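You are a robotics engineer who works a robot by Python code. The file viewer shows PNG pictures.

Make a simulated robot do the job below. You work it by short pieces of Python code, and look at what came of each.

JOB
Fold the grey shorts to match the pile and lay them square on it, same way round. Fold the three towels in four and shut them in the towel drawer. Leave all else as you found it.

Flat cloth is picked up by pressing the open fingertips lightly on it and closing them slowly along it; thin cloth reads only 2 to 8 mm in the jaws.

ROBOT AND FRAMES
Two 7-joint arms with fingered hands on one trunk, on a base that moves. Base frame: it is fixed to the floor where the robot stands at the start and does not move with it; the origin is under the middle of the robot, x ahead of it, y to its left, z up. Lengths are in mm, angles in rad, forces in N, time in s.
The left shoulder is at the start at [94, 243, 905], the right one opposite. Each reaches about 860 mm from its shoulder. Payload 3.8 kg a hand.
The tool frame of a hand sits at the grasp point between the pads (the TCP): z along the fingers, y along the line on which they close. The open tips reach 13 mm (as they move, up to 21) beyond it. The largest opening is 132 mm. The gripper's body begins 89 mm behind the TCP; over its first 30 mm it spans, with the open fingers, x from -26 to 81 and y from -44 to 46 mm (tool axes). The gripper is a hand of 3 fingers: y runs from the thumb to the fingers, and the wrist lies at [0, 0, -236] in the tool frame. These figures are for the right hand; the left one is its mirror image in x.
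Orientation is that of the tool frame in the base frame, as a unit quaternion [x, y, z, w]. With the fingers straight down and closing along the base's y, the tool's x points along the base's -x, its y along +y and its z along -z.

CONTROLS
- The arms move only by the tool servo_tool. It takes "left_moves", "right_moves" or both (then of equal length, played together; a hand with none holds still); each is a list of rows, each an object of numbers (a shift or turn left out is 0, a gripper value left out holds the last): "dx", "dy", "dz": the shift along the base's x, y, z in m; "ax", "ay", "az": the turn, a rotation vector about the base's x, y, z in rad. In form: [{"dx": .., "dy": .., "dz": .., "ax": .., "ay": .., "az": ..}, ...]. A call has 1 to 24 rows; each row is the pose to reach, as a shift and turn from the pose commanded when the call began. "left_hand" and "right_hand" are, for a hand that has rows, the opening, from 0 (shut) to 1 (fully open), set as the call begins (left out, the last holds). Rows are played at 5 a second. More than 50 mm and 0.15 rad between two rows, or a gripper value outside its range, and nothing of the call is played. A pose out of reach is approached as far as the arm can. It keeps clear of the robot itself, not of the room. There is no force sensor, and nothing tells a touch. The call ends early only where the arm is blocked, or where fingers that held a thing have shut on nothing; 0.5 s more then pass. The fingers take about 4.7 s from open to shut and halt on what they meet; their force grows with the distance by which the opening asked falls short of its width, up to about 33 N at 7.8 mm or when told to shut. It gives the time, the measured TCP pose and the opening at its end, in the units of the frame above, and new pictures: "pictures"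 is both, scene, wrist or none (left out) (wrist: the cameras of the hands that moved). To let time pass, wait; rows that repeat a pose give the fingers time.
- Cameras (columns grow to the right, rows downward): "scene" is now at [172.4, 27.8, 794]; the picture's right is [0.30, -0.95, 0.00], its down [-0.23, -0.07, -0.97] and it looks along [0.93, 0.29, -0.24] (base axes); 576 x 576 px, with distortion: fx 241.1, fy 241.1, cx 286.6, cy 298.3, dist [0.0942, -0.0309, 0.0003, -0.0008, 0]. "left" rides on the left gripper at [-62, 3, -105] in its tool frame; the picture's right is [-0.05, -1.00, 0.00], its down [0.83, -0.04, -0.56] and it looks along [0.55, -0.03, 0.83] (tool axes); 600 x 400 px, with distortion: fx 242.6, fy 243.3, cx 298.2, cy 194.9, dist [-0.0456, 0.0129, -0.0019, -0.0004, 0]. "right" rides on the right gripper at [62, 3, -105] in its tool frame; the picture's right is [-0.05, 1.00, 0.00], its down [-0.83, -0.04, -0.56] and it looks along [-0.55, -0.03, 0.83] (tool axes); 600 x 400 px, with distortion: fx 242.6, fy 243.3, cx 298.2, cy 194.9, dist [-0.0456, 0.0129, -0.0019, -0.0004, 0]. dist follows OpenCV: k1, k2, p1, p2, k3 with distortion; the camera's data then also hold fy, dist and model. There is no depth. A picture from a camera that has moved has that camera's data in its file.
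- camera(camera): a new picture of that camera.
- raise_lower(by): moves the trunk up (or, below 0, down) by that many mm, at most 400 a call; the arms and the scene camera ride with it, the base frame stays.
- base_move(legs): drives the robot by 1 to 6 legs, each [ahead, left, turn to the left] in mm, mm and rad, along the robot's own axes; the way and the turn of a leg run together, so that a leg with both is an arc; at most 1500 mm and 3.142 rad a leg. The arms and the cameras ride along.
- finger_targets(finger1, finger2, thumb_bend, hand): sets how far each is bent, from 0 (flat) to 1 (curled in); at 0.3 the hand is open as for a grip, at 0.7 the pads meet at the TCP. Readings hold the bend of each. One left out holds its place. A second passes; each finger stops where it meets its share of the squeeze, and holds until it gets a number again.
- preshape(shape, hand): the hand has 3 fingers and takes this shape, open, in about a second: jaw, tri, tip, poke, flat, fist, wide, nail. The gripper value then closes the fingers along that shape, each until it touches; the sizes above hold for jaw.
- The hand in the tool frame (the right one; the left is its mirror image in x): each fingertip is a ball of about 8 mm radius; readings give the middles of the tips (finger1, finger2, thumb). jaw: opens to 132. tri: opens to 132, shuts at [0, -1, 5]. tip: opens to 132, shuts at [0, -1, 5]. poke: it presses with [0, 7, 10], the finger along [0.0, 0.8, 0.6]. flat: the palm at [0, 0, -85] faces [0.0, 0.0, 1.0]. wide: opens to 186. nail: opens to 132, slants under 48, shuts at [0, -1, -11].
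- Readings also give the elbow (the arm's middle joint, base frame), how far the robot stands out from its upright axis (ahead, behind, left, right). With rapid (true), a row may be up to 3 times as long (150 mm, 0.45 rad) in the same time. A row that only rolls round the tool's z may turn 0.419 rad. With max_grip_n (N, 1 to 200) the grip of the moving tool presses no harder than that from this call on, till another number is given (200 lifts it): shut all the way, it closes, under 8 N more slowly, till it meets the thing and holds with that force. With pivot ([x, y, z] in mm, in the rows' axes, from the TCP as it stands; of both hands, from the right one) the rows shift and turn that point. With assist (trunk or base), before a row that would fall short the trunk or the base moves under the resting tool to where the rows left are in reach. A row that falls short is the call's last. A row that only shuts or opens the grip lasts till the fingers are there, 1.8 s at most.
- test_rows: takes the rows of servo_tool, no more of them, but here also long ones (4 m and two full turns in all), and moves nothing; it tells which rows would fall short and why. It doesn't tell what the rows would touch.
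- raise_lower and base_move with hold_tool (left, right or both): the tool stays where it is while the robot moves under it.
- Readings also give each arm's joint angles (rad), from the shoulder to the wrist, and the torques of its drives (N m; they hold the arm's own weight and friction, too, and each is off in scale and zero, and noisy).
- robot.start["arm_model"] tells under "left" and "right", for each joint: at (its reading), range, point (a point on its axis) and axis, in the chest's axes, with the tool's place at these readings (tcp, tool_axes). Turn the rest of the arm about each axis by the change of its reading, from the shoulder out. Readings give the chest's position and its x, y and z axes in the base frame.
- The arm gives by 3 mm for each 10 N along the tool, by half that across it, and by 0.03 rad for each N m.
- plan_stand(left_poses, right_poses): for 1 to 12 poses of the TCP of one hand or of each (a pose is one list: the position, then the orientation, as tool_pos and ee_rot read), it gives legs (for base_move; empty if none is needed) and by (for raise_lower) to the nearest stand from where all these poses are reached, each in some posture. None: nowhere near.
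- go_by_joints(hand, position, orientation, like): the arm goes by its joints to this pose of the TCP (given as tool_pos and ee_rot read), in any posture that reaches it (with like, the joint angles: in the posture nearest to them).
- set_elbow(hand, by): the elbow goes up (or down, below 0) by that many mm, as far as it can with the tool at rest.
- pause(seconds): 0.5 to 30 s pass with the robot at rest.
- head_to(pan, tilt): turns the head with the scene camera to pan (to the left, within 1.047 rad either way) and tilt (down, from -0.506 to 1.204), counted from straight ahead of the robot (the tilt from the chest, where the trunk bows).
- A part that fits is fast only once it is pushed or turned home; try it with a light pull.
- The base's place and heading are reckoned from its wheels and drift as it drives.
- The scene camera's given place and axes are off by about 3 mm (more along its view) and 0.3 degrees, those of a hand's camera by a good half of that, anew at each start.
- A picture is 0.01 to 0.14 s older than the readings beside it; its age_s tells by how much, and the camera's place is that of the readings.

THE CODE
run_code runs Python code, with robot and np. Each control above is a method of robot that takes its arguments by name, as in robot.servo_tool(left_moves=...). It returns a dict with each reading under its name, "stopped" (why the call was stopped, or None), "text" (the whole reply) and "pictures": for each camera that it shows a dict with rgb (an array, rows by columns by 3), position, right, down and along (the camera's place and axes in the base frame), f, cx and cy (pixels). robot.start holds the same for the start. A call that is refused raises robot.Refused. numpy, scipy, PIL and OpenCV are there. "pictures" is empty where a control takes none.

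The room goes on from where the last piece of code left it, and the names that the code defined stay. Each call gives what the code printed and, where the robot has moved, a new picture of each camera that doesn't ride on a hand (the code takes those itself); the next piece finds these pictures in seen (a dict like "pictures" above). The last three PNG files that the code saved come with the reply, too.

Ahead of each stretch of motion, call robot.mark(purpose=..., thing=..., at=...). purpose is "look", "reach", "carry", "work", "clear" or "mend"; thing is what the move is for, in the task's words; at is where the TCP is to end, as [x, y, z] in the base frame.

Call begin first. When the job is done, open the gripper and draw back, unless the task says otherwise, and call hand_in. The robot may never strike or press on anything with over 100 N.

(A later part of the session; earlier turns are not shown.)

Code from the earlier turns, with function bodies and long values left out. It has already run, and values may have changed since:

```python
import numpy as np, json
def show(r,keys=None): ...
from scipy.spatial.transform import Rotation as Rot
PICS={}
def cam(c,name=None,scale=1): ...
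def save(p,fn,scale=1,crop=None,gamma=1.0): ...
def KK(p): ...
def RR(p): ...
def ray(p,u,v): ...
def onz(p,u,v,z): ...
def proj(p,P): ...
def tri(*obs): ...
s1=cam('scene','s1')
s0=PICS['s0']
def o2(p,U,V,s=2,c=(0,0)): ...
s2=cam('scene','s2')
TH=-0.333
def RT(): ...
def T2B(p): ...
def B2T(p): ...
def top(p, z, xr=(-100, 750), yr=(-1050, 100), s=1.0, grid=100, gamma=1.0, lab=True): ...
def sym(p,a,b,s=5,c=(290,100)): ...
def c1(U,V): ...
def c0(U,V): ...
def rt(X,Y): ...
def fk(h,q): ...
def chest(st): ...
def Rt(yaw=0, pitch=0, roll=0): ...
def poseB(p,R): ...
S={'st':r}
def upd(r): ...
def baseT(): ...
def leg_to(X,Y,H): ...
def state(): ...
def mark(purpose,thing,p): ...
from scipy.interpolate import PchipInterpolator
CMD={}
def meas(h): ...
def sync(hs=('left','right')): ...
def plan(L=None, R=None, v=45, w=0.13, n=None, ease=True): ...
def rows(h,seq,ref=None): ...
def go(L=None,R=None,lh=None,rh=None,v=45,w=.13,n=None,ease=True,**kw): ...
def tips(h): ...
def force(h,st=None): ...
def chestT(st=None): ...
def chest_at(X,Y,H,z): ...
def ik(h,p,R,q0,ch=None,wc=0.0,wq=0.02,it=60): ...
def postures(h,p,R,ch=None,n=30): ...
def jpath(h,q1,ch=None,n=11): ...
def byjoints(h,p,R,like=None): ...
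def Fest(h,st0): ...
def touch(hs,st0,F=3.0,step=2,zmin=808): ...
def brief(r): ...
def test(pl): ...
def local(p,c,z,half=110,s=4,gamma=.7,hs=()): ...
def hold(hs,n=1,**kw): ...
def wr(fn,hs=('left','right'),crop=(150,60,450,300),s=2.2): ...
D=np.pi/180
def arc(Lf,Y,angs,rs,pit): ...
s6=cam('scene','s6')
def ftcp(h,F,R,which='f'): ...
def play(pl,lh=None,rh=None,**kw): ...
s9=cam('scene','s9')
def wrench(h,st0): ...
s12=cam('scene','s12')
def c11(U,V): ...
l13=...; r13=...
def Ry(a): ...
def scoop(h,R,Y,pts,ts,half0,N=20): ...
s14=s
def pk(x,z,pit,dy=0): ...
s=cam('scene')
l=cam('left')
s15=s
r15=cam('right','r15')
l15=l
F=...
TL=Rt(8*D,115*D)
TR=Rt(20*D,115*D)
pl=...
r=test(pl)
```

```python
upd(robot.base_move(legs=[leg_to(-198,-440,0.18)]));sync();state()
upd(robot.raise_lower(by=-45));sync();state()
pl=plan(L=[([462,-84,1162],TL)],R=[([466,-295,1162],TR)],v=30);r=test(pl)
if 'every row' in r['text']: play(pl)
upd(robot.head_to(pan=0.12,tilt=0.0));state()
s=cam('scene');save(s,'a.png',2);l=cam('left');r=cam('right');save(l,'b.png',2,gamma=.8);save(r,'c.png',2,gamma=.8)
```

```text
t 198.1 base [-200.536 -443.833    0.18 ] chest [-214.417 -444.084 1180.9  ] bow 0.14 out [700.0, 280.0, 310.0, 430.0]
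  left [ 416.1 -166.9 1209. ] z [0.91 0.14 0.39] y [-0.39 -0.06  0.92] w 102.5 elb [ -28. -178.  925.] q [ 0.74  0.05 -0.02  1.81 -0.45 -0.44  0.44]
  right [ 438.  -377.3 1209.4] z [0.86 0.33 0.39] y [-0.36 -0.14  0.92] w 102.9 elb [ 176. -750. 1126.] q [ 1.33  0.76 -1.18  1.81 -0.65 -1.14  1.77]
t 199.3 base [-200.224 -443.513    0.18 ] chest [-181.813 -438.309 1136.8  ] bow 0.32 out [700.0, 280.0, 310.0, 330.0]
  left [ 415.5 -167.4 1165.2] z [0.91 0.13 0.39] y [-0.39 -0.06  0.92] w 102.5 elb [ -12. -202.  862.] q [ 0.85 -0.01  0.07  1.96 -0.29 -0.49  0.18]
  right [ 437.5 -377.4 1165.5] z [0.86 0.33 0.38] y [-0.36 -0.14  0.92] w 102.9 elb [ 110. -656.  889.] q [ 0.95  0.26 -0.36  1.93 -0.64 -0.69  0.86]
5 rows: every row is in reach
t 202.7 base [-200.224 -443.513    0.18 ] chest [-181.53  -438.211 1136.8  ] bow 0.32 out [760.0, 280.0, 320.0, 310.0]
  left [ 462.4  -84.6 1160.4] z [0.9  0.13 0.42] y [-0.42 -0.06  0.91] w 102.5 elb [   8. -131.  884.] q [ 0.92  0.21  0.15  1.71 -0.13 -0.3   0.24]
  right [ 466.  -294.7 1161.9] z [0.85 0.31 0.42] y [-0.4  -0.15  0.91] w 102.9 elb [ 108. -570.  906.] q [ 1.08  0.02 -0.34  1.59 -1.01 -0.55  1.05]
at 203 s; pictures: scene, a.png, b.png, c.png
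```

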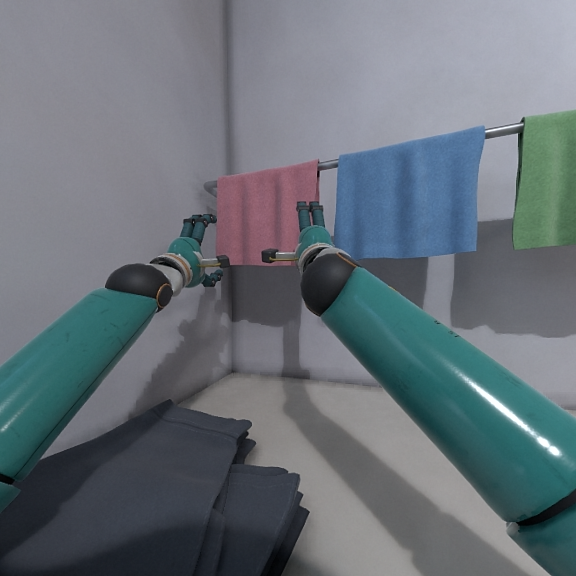

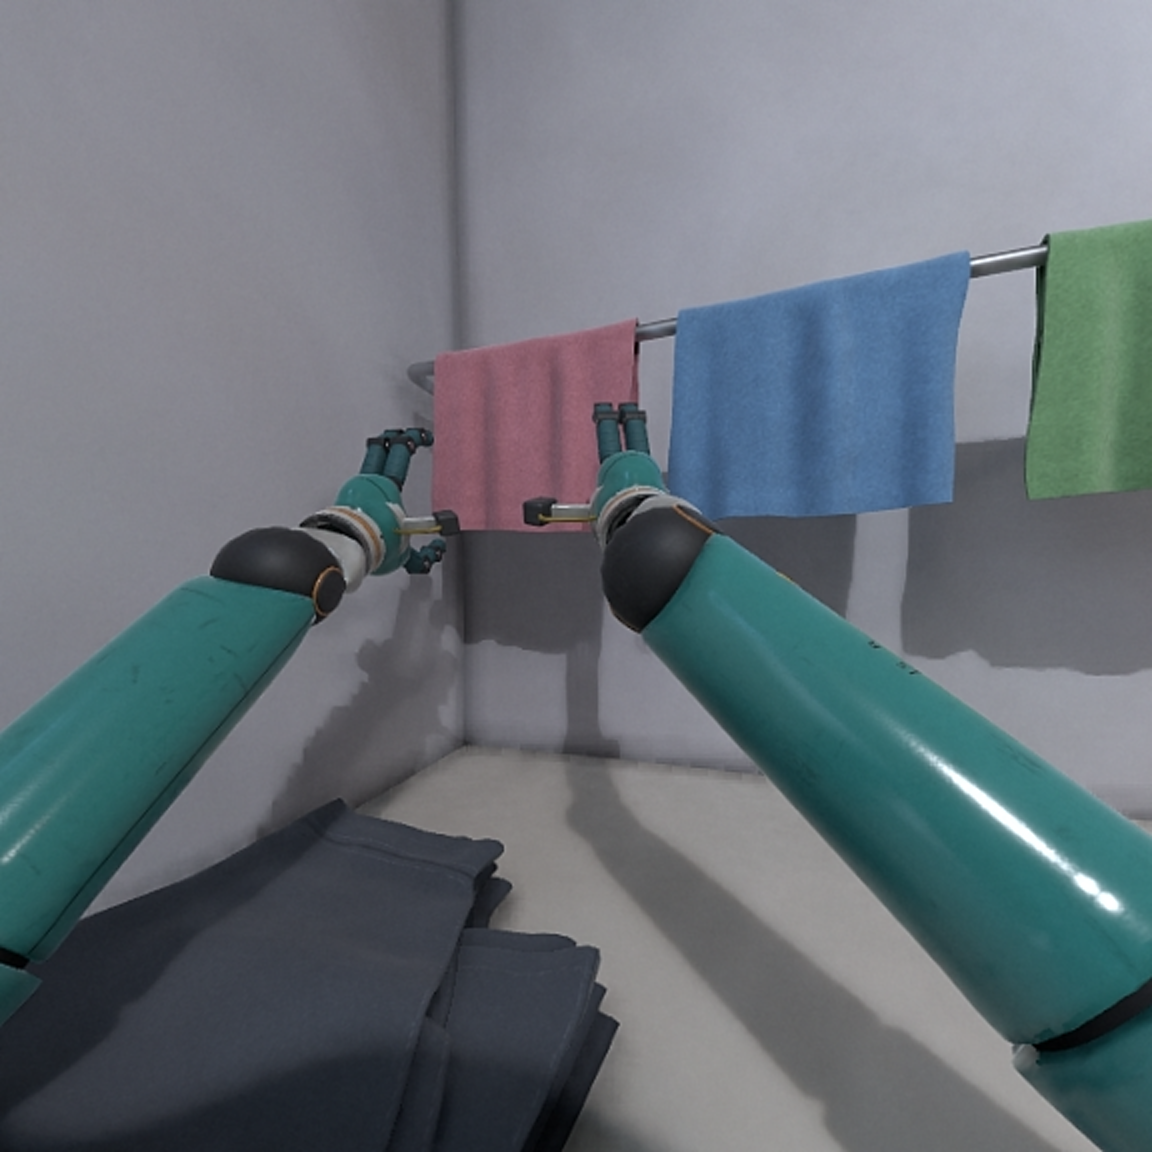

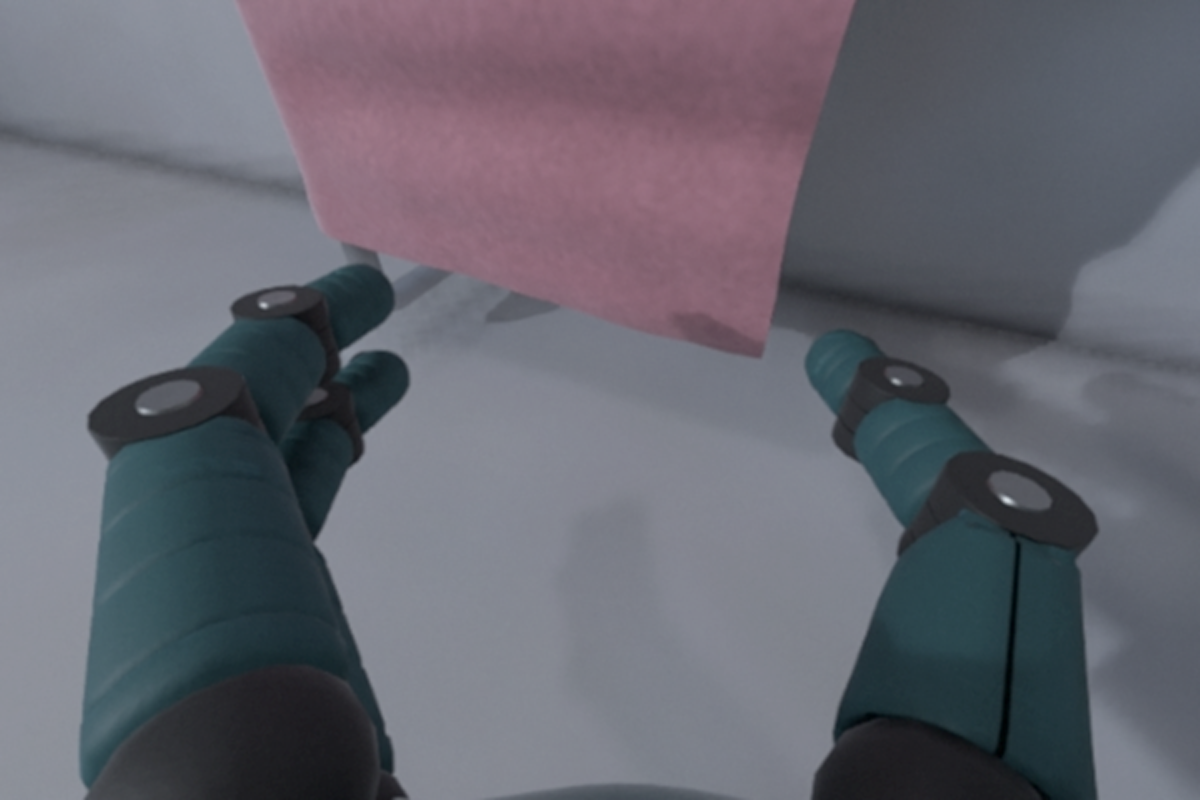

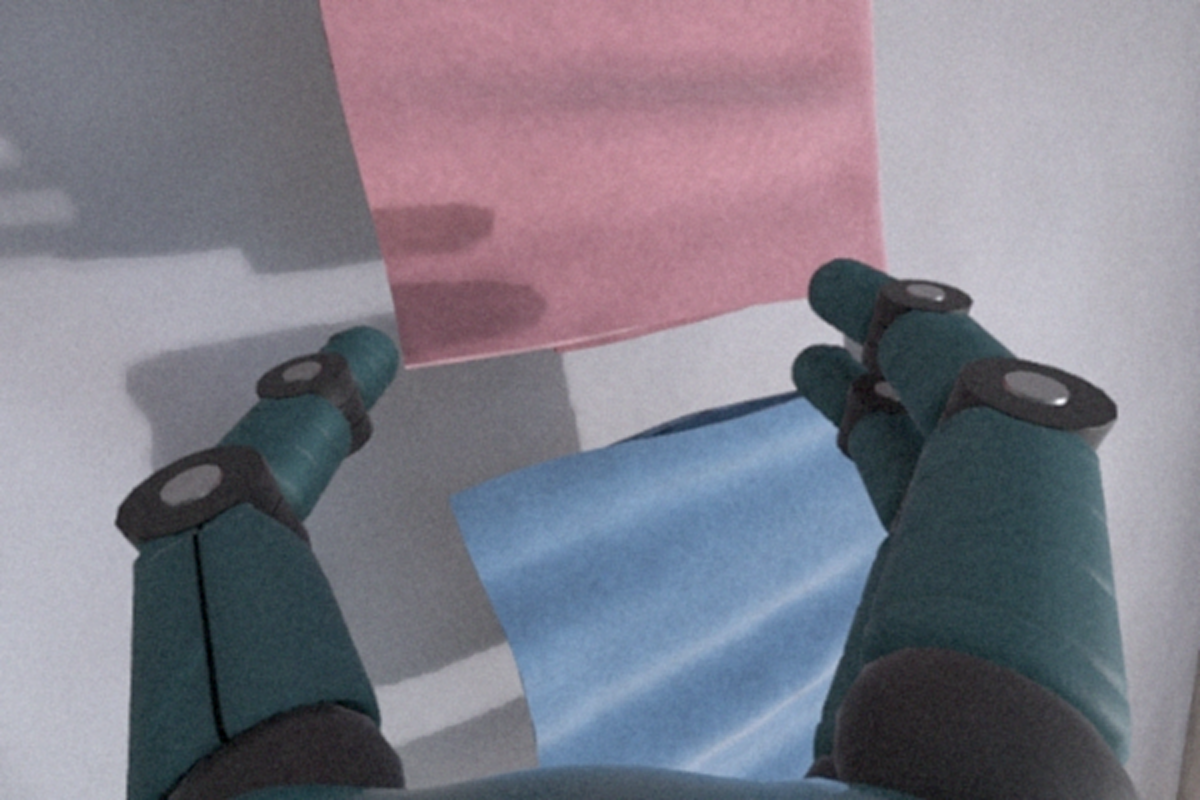

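```python
state()
```

```text
t 202.7 base [-200.224 -443.513    0.18 ] chest [-181.53  -438.211 1136.8  ] bow 0.32 out [760.0, 280.0, 320.0, 310.0]
  left [ 462.4  -84.6 1160.4] z [0.9  0.13 0.42] y [-0.42 -0.06  0.91] w 102.5 elb [   8. -131.  884.] q [ 0.92  0.21  0.15  1.71 -0.13 -0.3   0.24]
  right [ 466.  -294.7 1161.9] z [0.85 0.31 0.42] y [-0.4  -0.15  0.91] w 102.9 elb [ 108. -570.  906.] q [ 1.08  0.02 -0.34  1.59 -1.01 -0.55  1.05]
at 203 s; pictures: none, as the robot has not moved
```

```python
s=cam('scene');l=cam('left');r=cam('right')
save(s,'s.png',2,gamma=.8);save(l,'l.png',2,gamma=.8);save(r,'r.png',2,gamma=.8)
for p in (s,l,r): print(B2T(p['position']).round(1))
print(tips('left'),tips('right'))
```

```text
[ -12.2 -396.7 1048.7]
[ 376.9 -159.  1118.3]
[ 354.6 -270.9 1120.6]
[[ 443.831  -99.538 1215.828]
 [ 439.894  -75.657 1216.429]
 [ 491.762  -80.143 1107.083]] [[ 442.301 -290.785 1218.038]
 [ 451.573 -312.841 1217.414]
 [ 493.133 -283.562 1109.469]]
at 203 s; pictures: s.png, l.png, r.png
```

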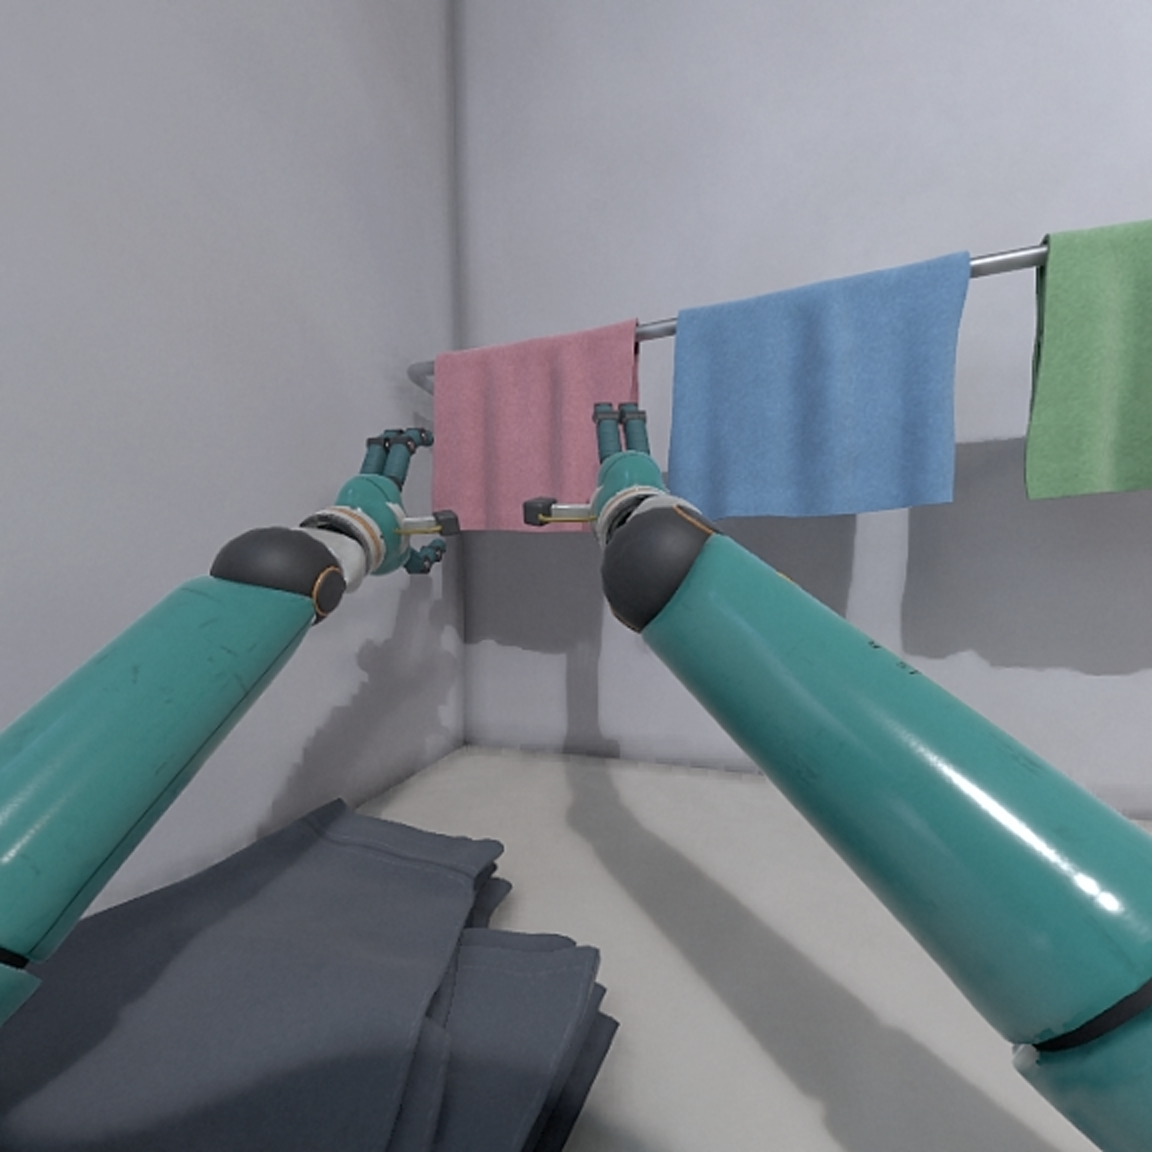

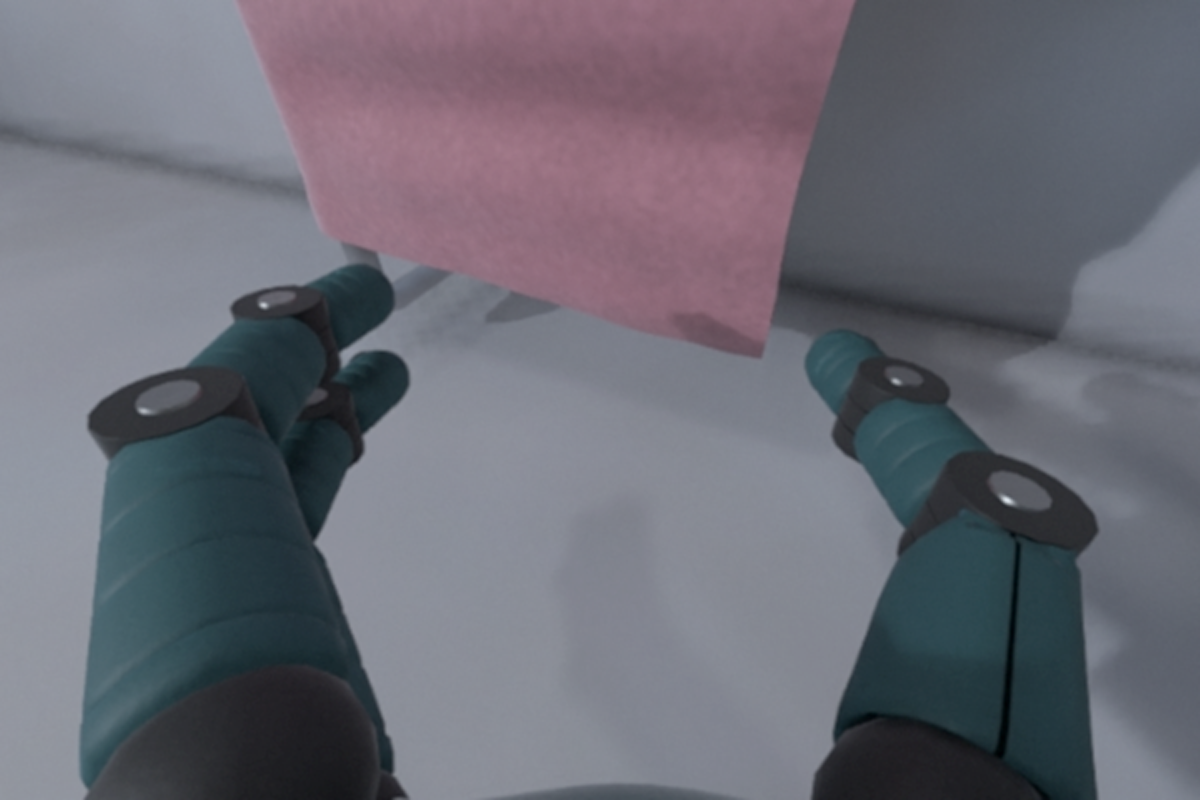

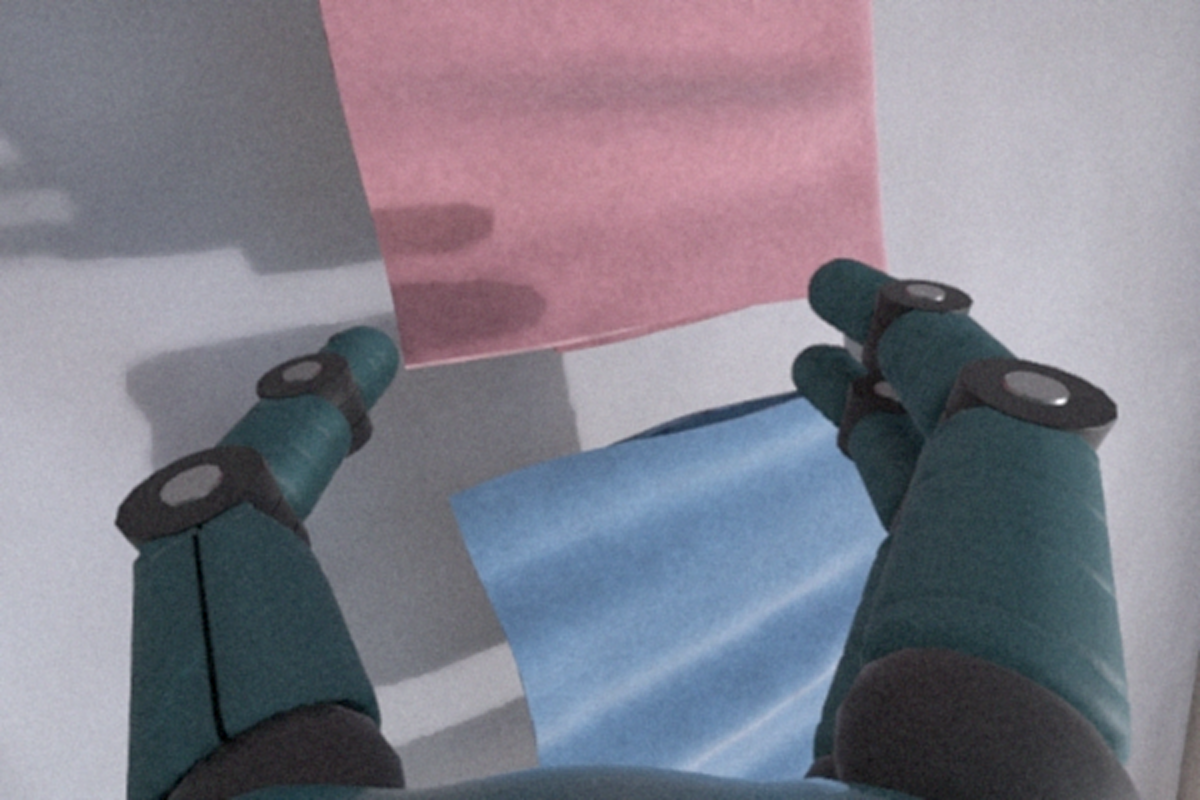

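```python
X,e=tri(o2(l,325,235),o2(s,436,354));print('TL',B2T(X),e)
X,e=tri(o2(l,762,357),o2(s,432,529));print('BL',B2T(X),e)
X,e=tri(o2(r,450,496),o2(s,667,520));print('blueBL',B2T(X),e)
def Tray(p,U,V,s_=2,c=(0,0)):
    _,u,v=o2(p,U,V,s_,c); d=ray(p,u,v); return B2T(p['position']),RT().T@d
def atX(p,U,V,X,s_=2,c=(0,0)):
    o,d=Tray(p,U,V,s_,c); return o+d*(X-o[0])/d[0]
for X in (520,530,540,550,560):
    print(X,'BR',atX(r,406,368,X).round(),'r-edge',atX(r,560,346,X).round(),atX(r,750,304,X).round(),'back corner',atX(r,555,351,X+25).round(),'| s',atX(s,635,400,X).round(),atX(s,638,319,X).round(),'hem s',atX(s,590,530,X).round(),atX(s,470,530,X).round())
save(s,'s.png',6,crop=(200,140,350,290),gamma=.8)
print(list(PICS))
```

```text
TL [ 534.963  -51.7   1355.098] [array([-0.5,  4.4]), array([1.9, 0.3])]
BL [ 469.966  -86.524 1124.155] [array([-7.4, 11.1]), array([2.7, 0.9])]
blueBL [ 511.461 -337.706 1124.815] [array([10.3, -0. ]), array([-1. ,  3.1])]
520 BR [ 520. -292. 1117.] r-edge [ 520. -298. 1169.] [ 520. -302. 1253.] back corner [ 545. -304. 1174.] | s [ 520. -303. 1265.] [ 520. -306. 1350.] hem s [ 520. -252. 1126.] [ 520. -100. 1131.]
530 BR [ 530. -293. 1117.] r-edge [ 530. -300. 1172.] [ 530. -303. 1261.] back corner [ 555. -305. 1177.] | s [ 530. -301. 1269.] [ 530. -304. 1355.] hem s [ 530. -250. 1127.] [ 530.  -94. 1133.]
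540 BR [ 540. -295. 1117.] r-edge [ 540. -301. 1175.] [ 540. -305. 1270.] back corner [ 565. -307. 1179.] | s [ 540. -300. 1273.] [ 540. -302. 1361.] hem s [ 540. -247. 1128.] [ 540.  -88. 1135.]
550 BR [ 550. -296. 1116.] r-edge [ 550. -303. 1178.] [ 550. -307. 1278.] back corner [ 575. -309. 1182.] | s [ 550. -298. 1277.] [ 550. -301. 1367.] hem s [ 550. -244. 1130.] [ 550.  -83. 1136.]
560 BR [ 560. -297. 1116.] r-edge [ 560. -305. 1181.] [ 560. -309. 1286.] back corner [ 585. -311. 1185.] | s [ 560. -296. 1281.] [ 560. -299. 1372.] hem s [ 560. -241. 1131.] [ 560.  -77. 1138.]
['s0', 's1', 'r1', 'l1', 's2', 's3', 'r3', 'l3', 's4', 'r4', 'l4', 's5', 'r5', 'l5', 's6', 'r6', 'l6', 's7', 'r7', 'l7', 's8', 'l8', 'r8', 's9', 'r9', 'l9', 'r10', 's10', 's11', 'r11', 's12', 'l12', 'r12', 's13', 'l13', 'r13', 's14', 'r15']
at 203 s; pictures: s.png
```

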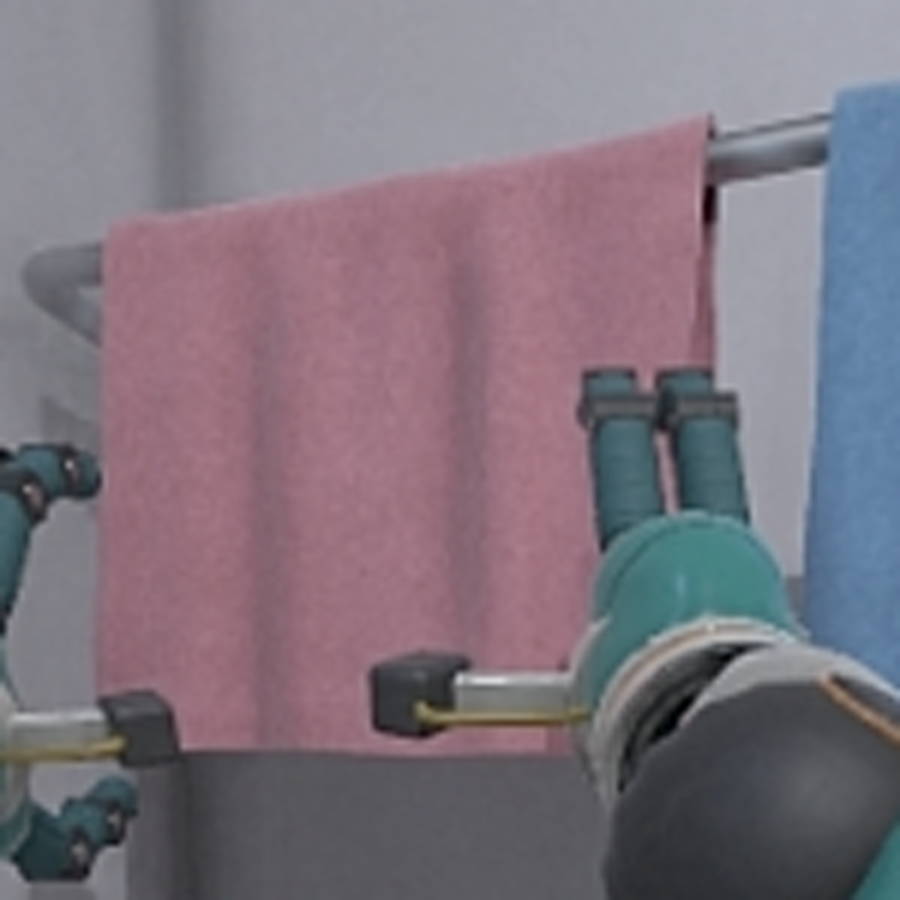

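```python
sync()
def scoop2(h,R,pts,ts,half0,N=20):
    # pts: thumb path (x,y,z), first point = where the thumb is now
    out=[];f=PchipInterpolator(ts,np.array(pts,float))
    for i in range(N):
        t=.2*(i+1);half=max(10,half0-14*t)
        out.append((f(min(t,ts[-1]))-R@[0,-half,4],R))
    return out
Xf=532
def sp(h,Y,zb): 
    t=tips(h)[2]; return [t,(Xf+35,Y,zb-20),(Xf+35,Y,zb+18),(Xf-10,Y,zb+31)]
pl={'left':scoop2('left',TL,sp('left',-70,1125),[0,1.0,2.0,3.6],60),'right':scoop2('right',TR,sp('right',-268,1119),[0,1.0,2.0,3.6],60)}
print([p.round() for p,_ in pl['left']][::3]);print([p.round() for p,_ in pl['right']][::3])
t_=test(pl)
if 'every row' in t_['text']:
    mark('reach','pink towel',pl['left'][-1][0])
    print(play(pl,lh=0,rh=0,max_grip_n=28)); state()
    l=cam('left');r=cam('right');s=cam('scene')
    save(l,'l.png',2,gamma=.8);save(r,'r.png',2,gamma=.8);save(s,'s.png',4,crop=(150,130,400,330),gamma=.8)
```

```text
[array([ 487.,  -81., 1156.]), array([ 539.,  -74., 1148.]), array([ 547.,  -73., 1152.]), array([ 550.,  -72., 1170.]), array([ 546.,  -72., 1170.]), array([ 529.,  -71., 1167.]), array([ 514.,  -71., 1163.])]
[array([ 489., -288., 1155.]), array([ 540., -277., 1142.]), array([ 548., -275., 1146.]), array([ 551., -274., 1164.]), array([ 546., -273., 1164.]), array([ 530., -271., 1161.]), array([ 515., -271., 1157.])]
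20 rows: every row is in reach
True
t 207.7 base [-200.224 -443.513    0.18 ] chest [-181.624 -438.244 1136.8  ] bow 0.32 out [790.0, 280.0, 320.0, 320.0]
  left [ 513.5  -70.5 1164.3] z [0.9  0.13 0.42] y [-0.42 -0.05  0.91] w 0.0 elb [  44. -129.  916.] q [ 1.06  0.24  0.18  1.46 -0.12 -0.2   0.24]
  right [ 515.1 -271.2 1157.3] z [0.85 0.31 0.42] y [-0.4  -0.14  0.91] w 0.0 elb [ 122. -540.  936.] q [ 1.2  -0.04 -0.22  1.3  -1.26 -0.42  1.28]
at 208 s; pictures: scene, l.png, r.png, s.png
```

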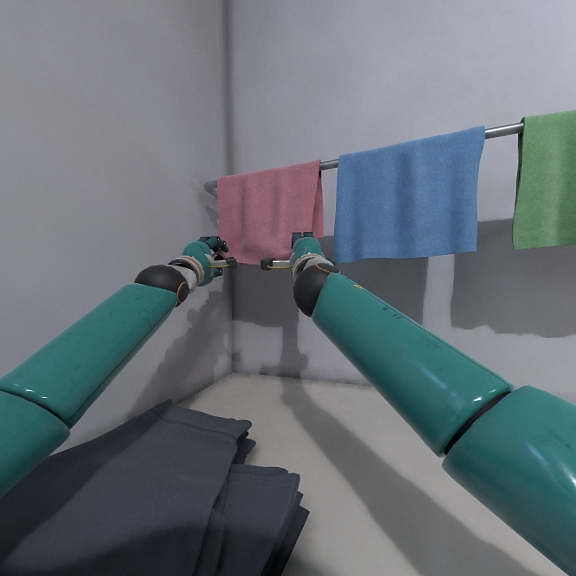

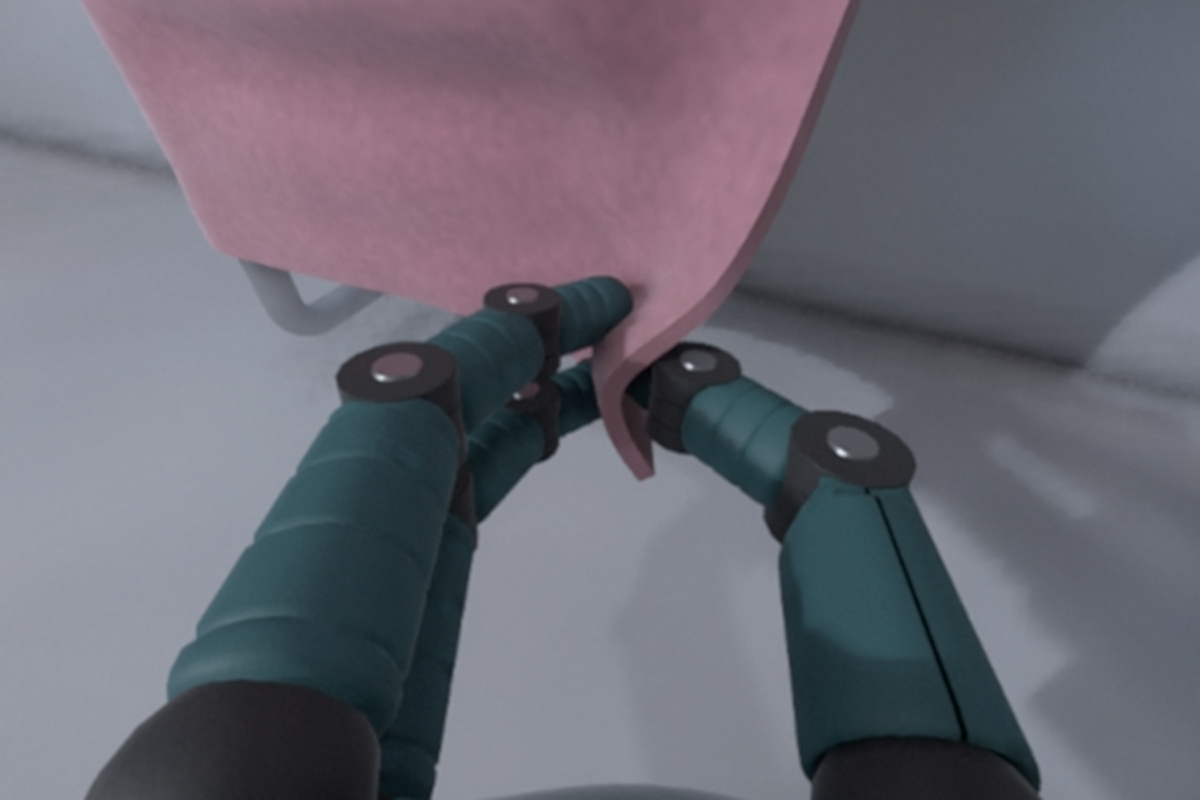

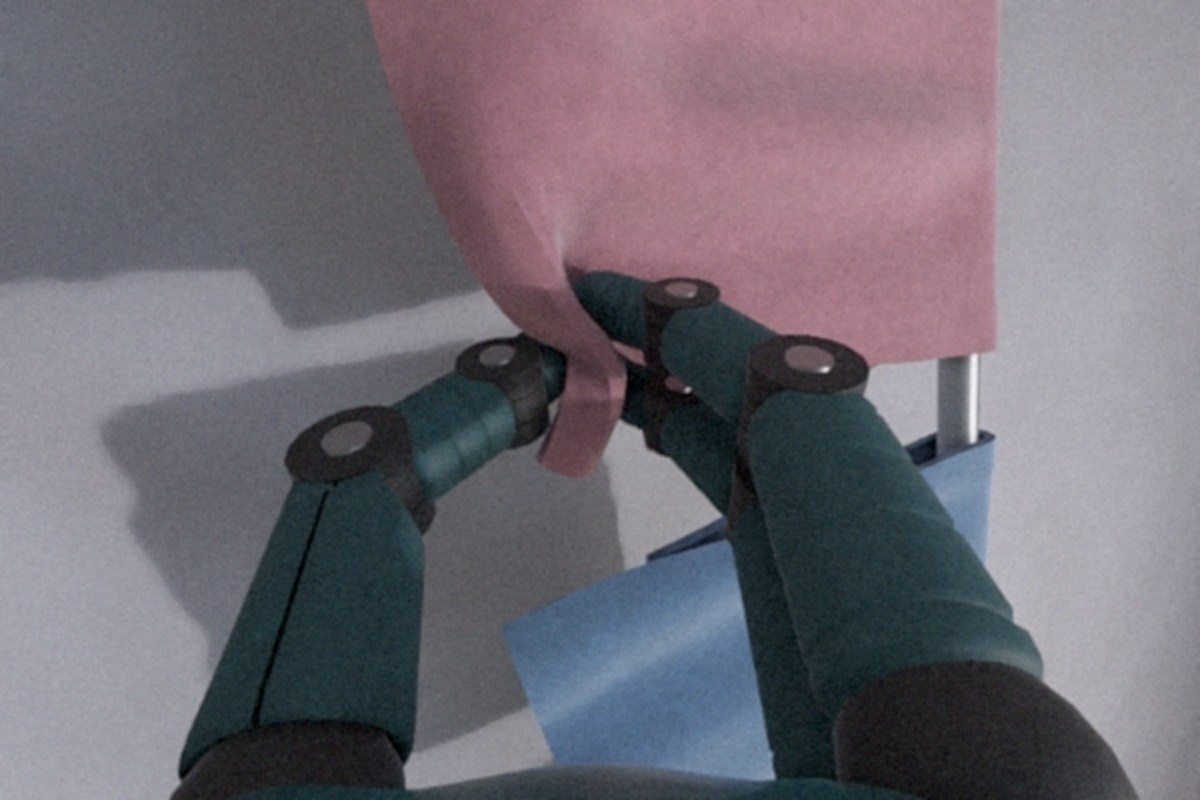

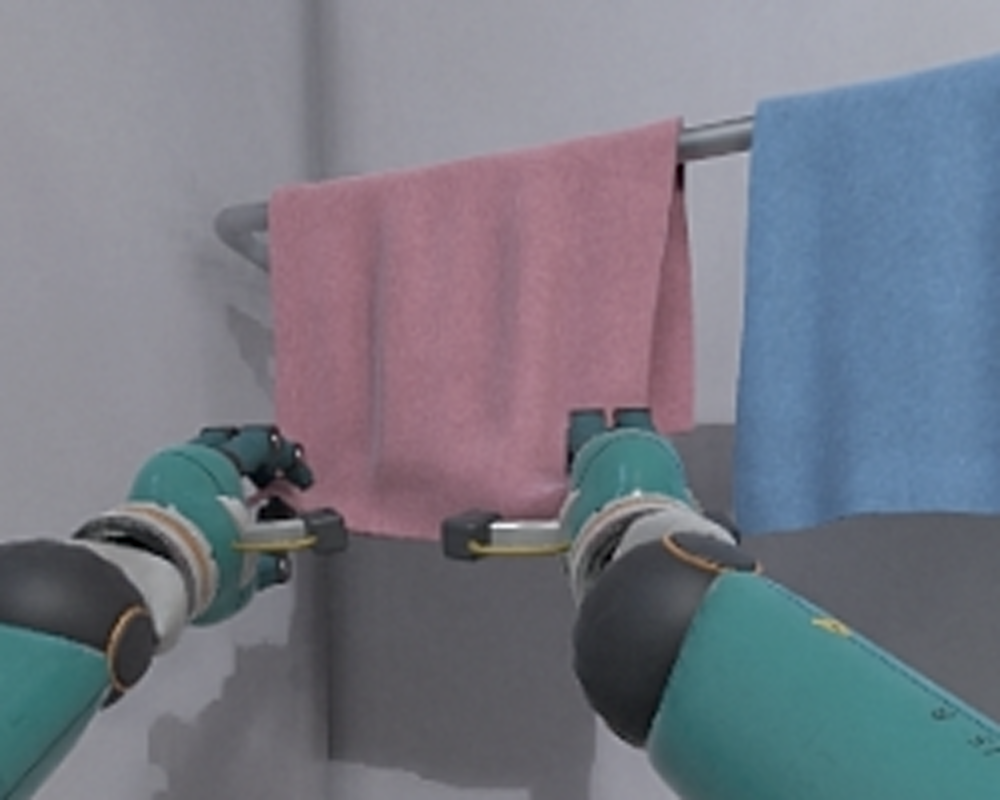

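```python
def Rz(a): return Rot.from_euler('z',a).as_matrix()
def Rx(a): return Rot.from_euler('x',a).as_matrix()
def TW(h,a,psi,extra=0): return Rz(psi*D)@Rx(extra*D)@Ry(a*D)@(TL if h=='left' else TR)
def simpath(h,poses,ch,q0):
    q=np.array(q0);out=[]
    for i,(p,R) in enumerate(poses):
        q,e,pts,m=ik(h,p,R,q,ch);out.append((q,e,pts,m))
    return out
b=-580
ch=chest_at(-385,b,0,1182)
for h,X in(('left',195),('right',-5)):
    for y,z,a in((b+130,1200,90),(b+130,1200,115),(b-100,1000,115),(b+100,830,115)):
        print('--',h,y,z,a,TW(h,a,-90)[:,2].round(2))
        postures(h,(X,y,z),TW(h,a,-90),ch,n=14)
```

```text
-- left -450 1200 90 [ 0.13 -0.42 -0.9 ]
left [ 2.28  0.9  -2.04  1.06 -0.48  1.28  1.92] margin 0.52 elb [-114. -245. 1390.]
left [ 1.92  0.93 -1.27  1.06  2.08 -1.52 -0.97] margin 0.49 elb [ -84. -217. 1315.]
left [ 2.36  0.03  2.23  1.06 -1.62 -1.78 -2.03] margin 0.23 elb [-104. -470. 1361.]
-- left -450 1200 115 [ 0.13 -0.   -0.99]
left [ 2.31  0.68 -2.01  0.92 -0.82  1.52  2.05] margin 0.49 elb [ -99. -315. 1395.]
left [ 2.27  0.7  -1.89  0.92  2.22 -1.56 -1.06] margin 0.45 elb [ -94. -308. 1386.]
left [ 2.38 -0.08  2.19  0.91 -1.92 -1.7  -1.91] margin 0.31 elb [-117. -504. 1351.]
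-- left -680 1000 115 [ 0.13 -0.   -0.99]
left [ 1.97 -0.06 -1.83  0.26 -1.    1.44  2.19] margin 0.22 elb [ -83. -512. 1226.]
left [ 1.86 -0.08 -0.98  0.25  1.24 -1.56 -0.94] margin 0.22 elb [ -81. -511. 1216.]
left [ 1.81 -0.18 -0.04  0.24  0.29 -1.64 -1.03] margin 0.21 elb [ -85. -516. 1211.]
left [ 1.84 -0.27  0.75  0.25 -0.49 -1.63 -1.12] margin 0.13 elb [ -88. -522. 1210.]
left [ 1.86 -0.29  1.03  0.25  2.38  1.61  1.99] margin 0.11 elb [ -90. -524. 1211.]
left [ 1.99 -0.29  2.03  0.26 -1.69 -1.49 -1.2 ] margin 0.11 elb [ -92. -527. 1220.]
-- left -480 830 115 [ 0.13 -0.   -0.99]
left [ 1.78  0.5  -2.07  1.11 -1.15  0.88  2.34] margin 0.50 elb [ -36. -323. 1221.]
left [ 1.22  0.45 -0.92  1.11  1.01 -1.51 -0.85] margin 0.50 elb [ -65. -289. 1069.]
left [ 1.02  0.1  -0.19  1.1   0.28 -1.78 -1.21] margin 0.23 elb [-102. -364.  996.]
left [ 1.15 -0.36  0.72  1.11  2.5   1.68  1.42] margin 0.04 elb [-130. -488. 1017.]
-- right -450 1200 90 [ 0.31 -0.42 -0.85]
right [ 2.66  0.04 -1.85  0.97 -0.88  1.75 -0.28] margin 0.26 elb [-192. -627. 1414.]
right [ 2.74  0.01 -1.99  0.97  2.41 -1.68  2.8 ] margin 0.20 elb [-211. -618. 1421.]
-- right -450 1200 115 [ 0.31 -0.02 -0.95]
right [ 2.44  0.39 -1.49  1.4  -1.13  1.51  0.07] margin 0.50 elb [-128. -739. 1421.]
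right [ 2.77  0.34 -1.96  1.4   2.47 -1.21  2.97] margin 0.03 elb [-206. -710. 1476.]
-- right -680 1000 115 [ 0.31 -0.02 -0.95]
right [ 1.7   0.97 -1.33  2.27 -1.75  1.51  0.27] margin 0.24 elb [ -81. -972. 1255.]
right [ 2.35  0.89 -2.07  2.27  1.56 -0.91 -2.82] margin 0.19 elb [-124. -907. 1408.]
-- right -480 830 115 [ 0.31 -0.02 -0.95]
right [ 1.47  0.2  -1.47  1.65 -2.15  1.51  0.37] margin 0.50 elb [ -51. -768. 1107.]
right [ 1.96  0.13 -1.94  1.64  1.39 -0.99 -2.55] margin 0.45 elb [ -58. -705. 1244.]
right [ 0.72 -0.2  -0.75  1.63 -0.01 -1.98  2.69] margin 0.03 elb [-205. -712.  925.]
at 208 s; pictures: none, as the robot has not moved
```

```python
mark('carry','pink towel',(330,-70,1305))
upd(robot.raise_lower(by=45)); sync(); state()
pL,pR=CMD['left'][0],CMD['right'][0]
pl=plan(L=[((450,-70,1250),Ry(8*D)@TL),((335,-70,1305),Ry(22*D)@TL)],R=[((450,-271,1248),Ry(8*D)@TR),((335,-271,1305),Ry(22*D)@TR)],v=28)
t_=test(pl)
if 'every row' in t_['text']:
    print(play(pl)); state()
    wr('w.png',crop=(100,0,500,330),s=1.6)
```

```text
t 209.3 base [-200.224 -443.513    0.18 ] chest [-214.166 -443.891 1180.6  ] bow 0.14 out [790.0, 280.0, 310.0, 320.0]
  left [ 515.3  -70.2 1207.2] z [0.9  0.13 0.42] y [-0.41 -0.05  0.91] w 0.0 elb [  30. -139.  989.] q [ 0.98  0.19  0.18  1.25 -0.12 -0.08  0.23]
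  right [ 515.5 -271.2 1200.7] z [0.85 0.31 0.43] y [-0.4  -0.15  0.9 ] w 0.0 elb [ 107. -542. 1013.] q [ 1.12 -0.06 -0.24  1.09 -1.5  -0.41  1.61]
9 rows: every row is in reach
True
t 211.9 base [-200.224 -443.513    0.18 ] chest [-214.544 -444.022 1180.5  ] bow 0.14 out [610.0, 280.0, 410.0, 320.0]
  left [ 333.5  -70.2 1307.1] z [0.99 0.12 0.06] y [-0.06 -0.06  1.  ] w 0.0 elb [   9.  -52. 1011.] q [ 0.95  0.47  0.18  2.13  0.26 -1.32  0.18]
  right [ 335.  -270.9 1306.2] z [0.95 0.31 0.07] y [-0.03 -0.14  0.99] w 0.0 elb [  98. -503. 1036.] q [ 1.22 -0.17 -0.37  1.85 -0.52 -1.39  0.61]
at 212 s; pictures: scene, w.png
```

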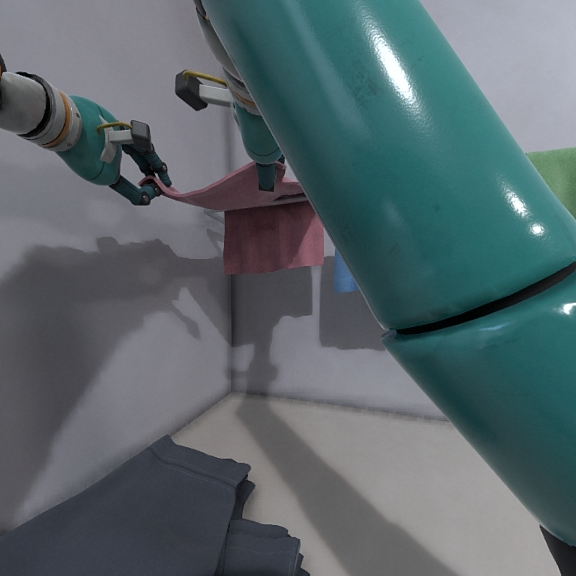

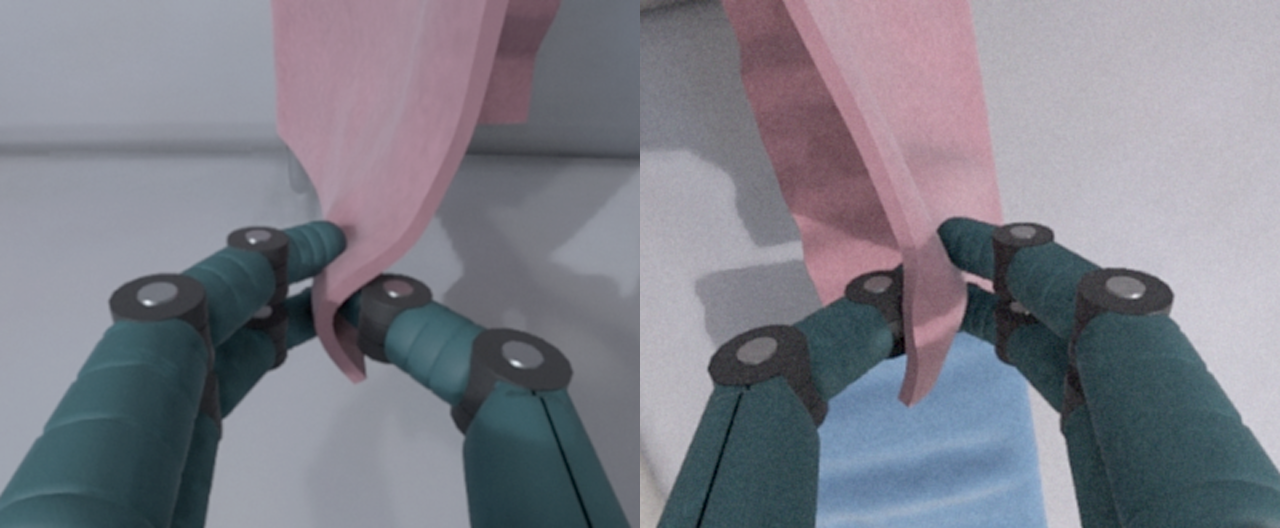

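```python
def legs_to(*goals):
    x,y,h=S['st']['robot x, y, heading'];out=[]
    for X,Y,H in goals:
        g=T2B([X,Y,0]); dth=H+TH-h
        d=Rot.from_euler('z',-h).as_matrix()[:2,:2]@(g[:2]-[x,y])
        if abs(dth)>1e-4:
            V=np.array([[np.sin(dth),-(1-np.cos(dth))],[1-np.cos(dth),np.sin(dth)]])/dth; d=np.linalg.solve(V,d)
        out.append([float(d[0]),float(d[1]),float(dth)]); x,y,h=g[0],g[1],H+TH
    return out
mark('carry','pink towel',(250,-480,1305))
r=upd(robot.base_move(legs=legs_to((-400,-453,0.18),(-390,-560,-0.33)))); sync(); state()
r=upd(robot.head_to(pan=0.3,tilt=0.45))
s=cam('scene');save(s,'s.png',2,gamma=.8)
wr('w.png',crop=(100,0,500,330),s=1.6)
```

```text
t 215.7 base [-390.092 -559.34    -0.323] chest [-403.99  -555.259 1180.8  ] bow 0.14 out [610.0, 280.0, 410.0, 320.0]
  left [ 256.6 -490.5 1306.2] z [ 0.93 -0.37  0.06] y [-0.07 -0.03  1.  ] w 0.0 elb [ -19. -318. 1012.] q [ 0.95  0.48  0.18  2.13  0.26 -1.33  0.18]
  right [ 161.1 -666.7 1305.7] z [ 0.98 -0.18  0.07] y [-0.09 -0.11  0.99] w 0.0 elb [-158. -755. 1036.] q [ 1.22 -0.17 -0.37  1.85 -0.52 -1.39  0.6 ]
at 218 s; pictures: scene, s.png, w.png
```

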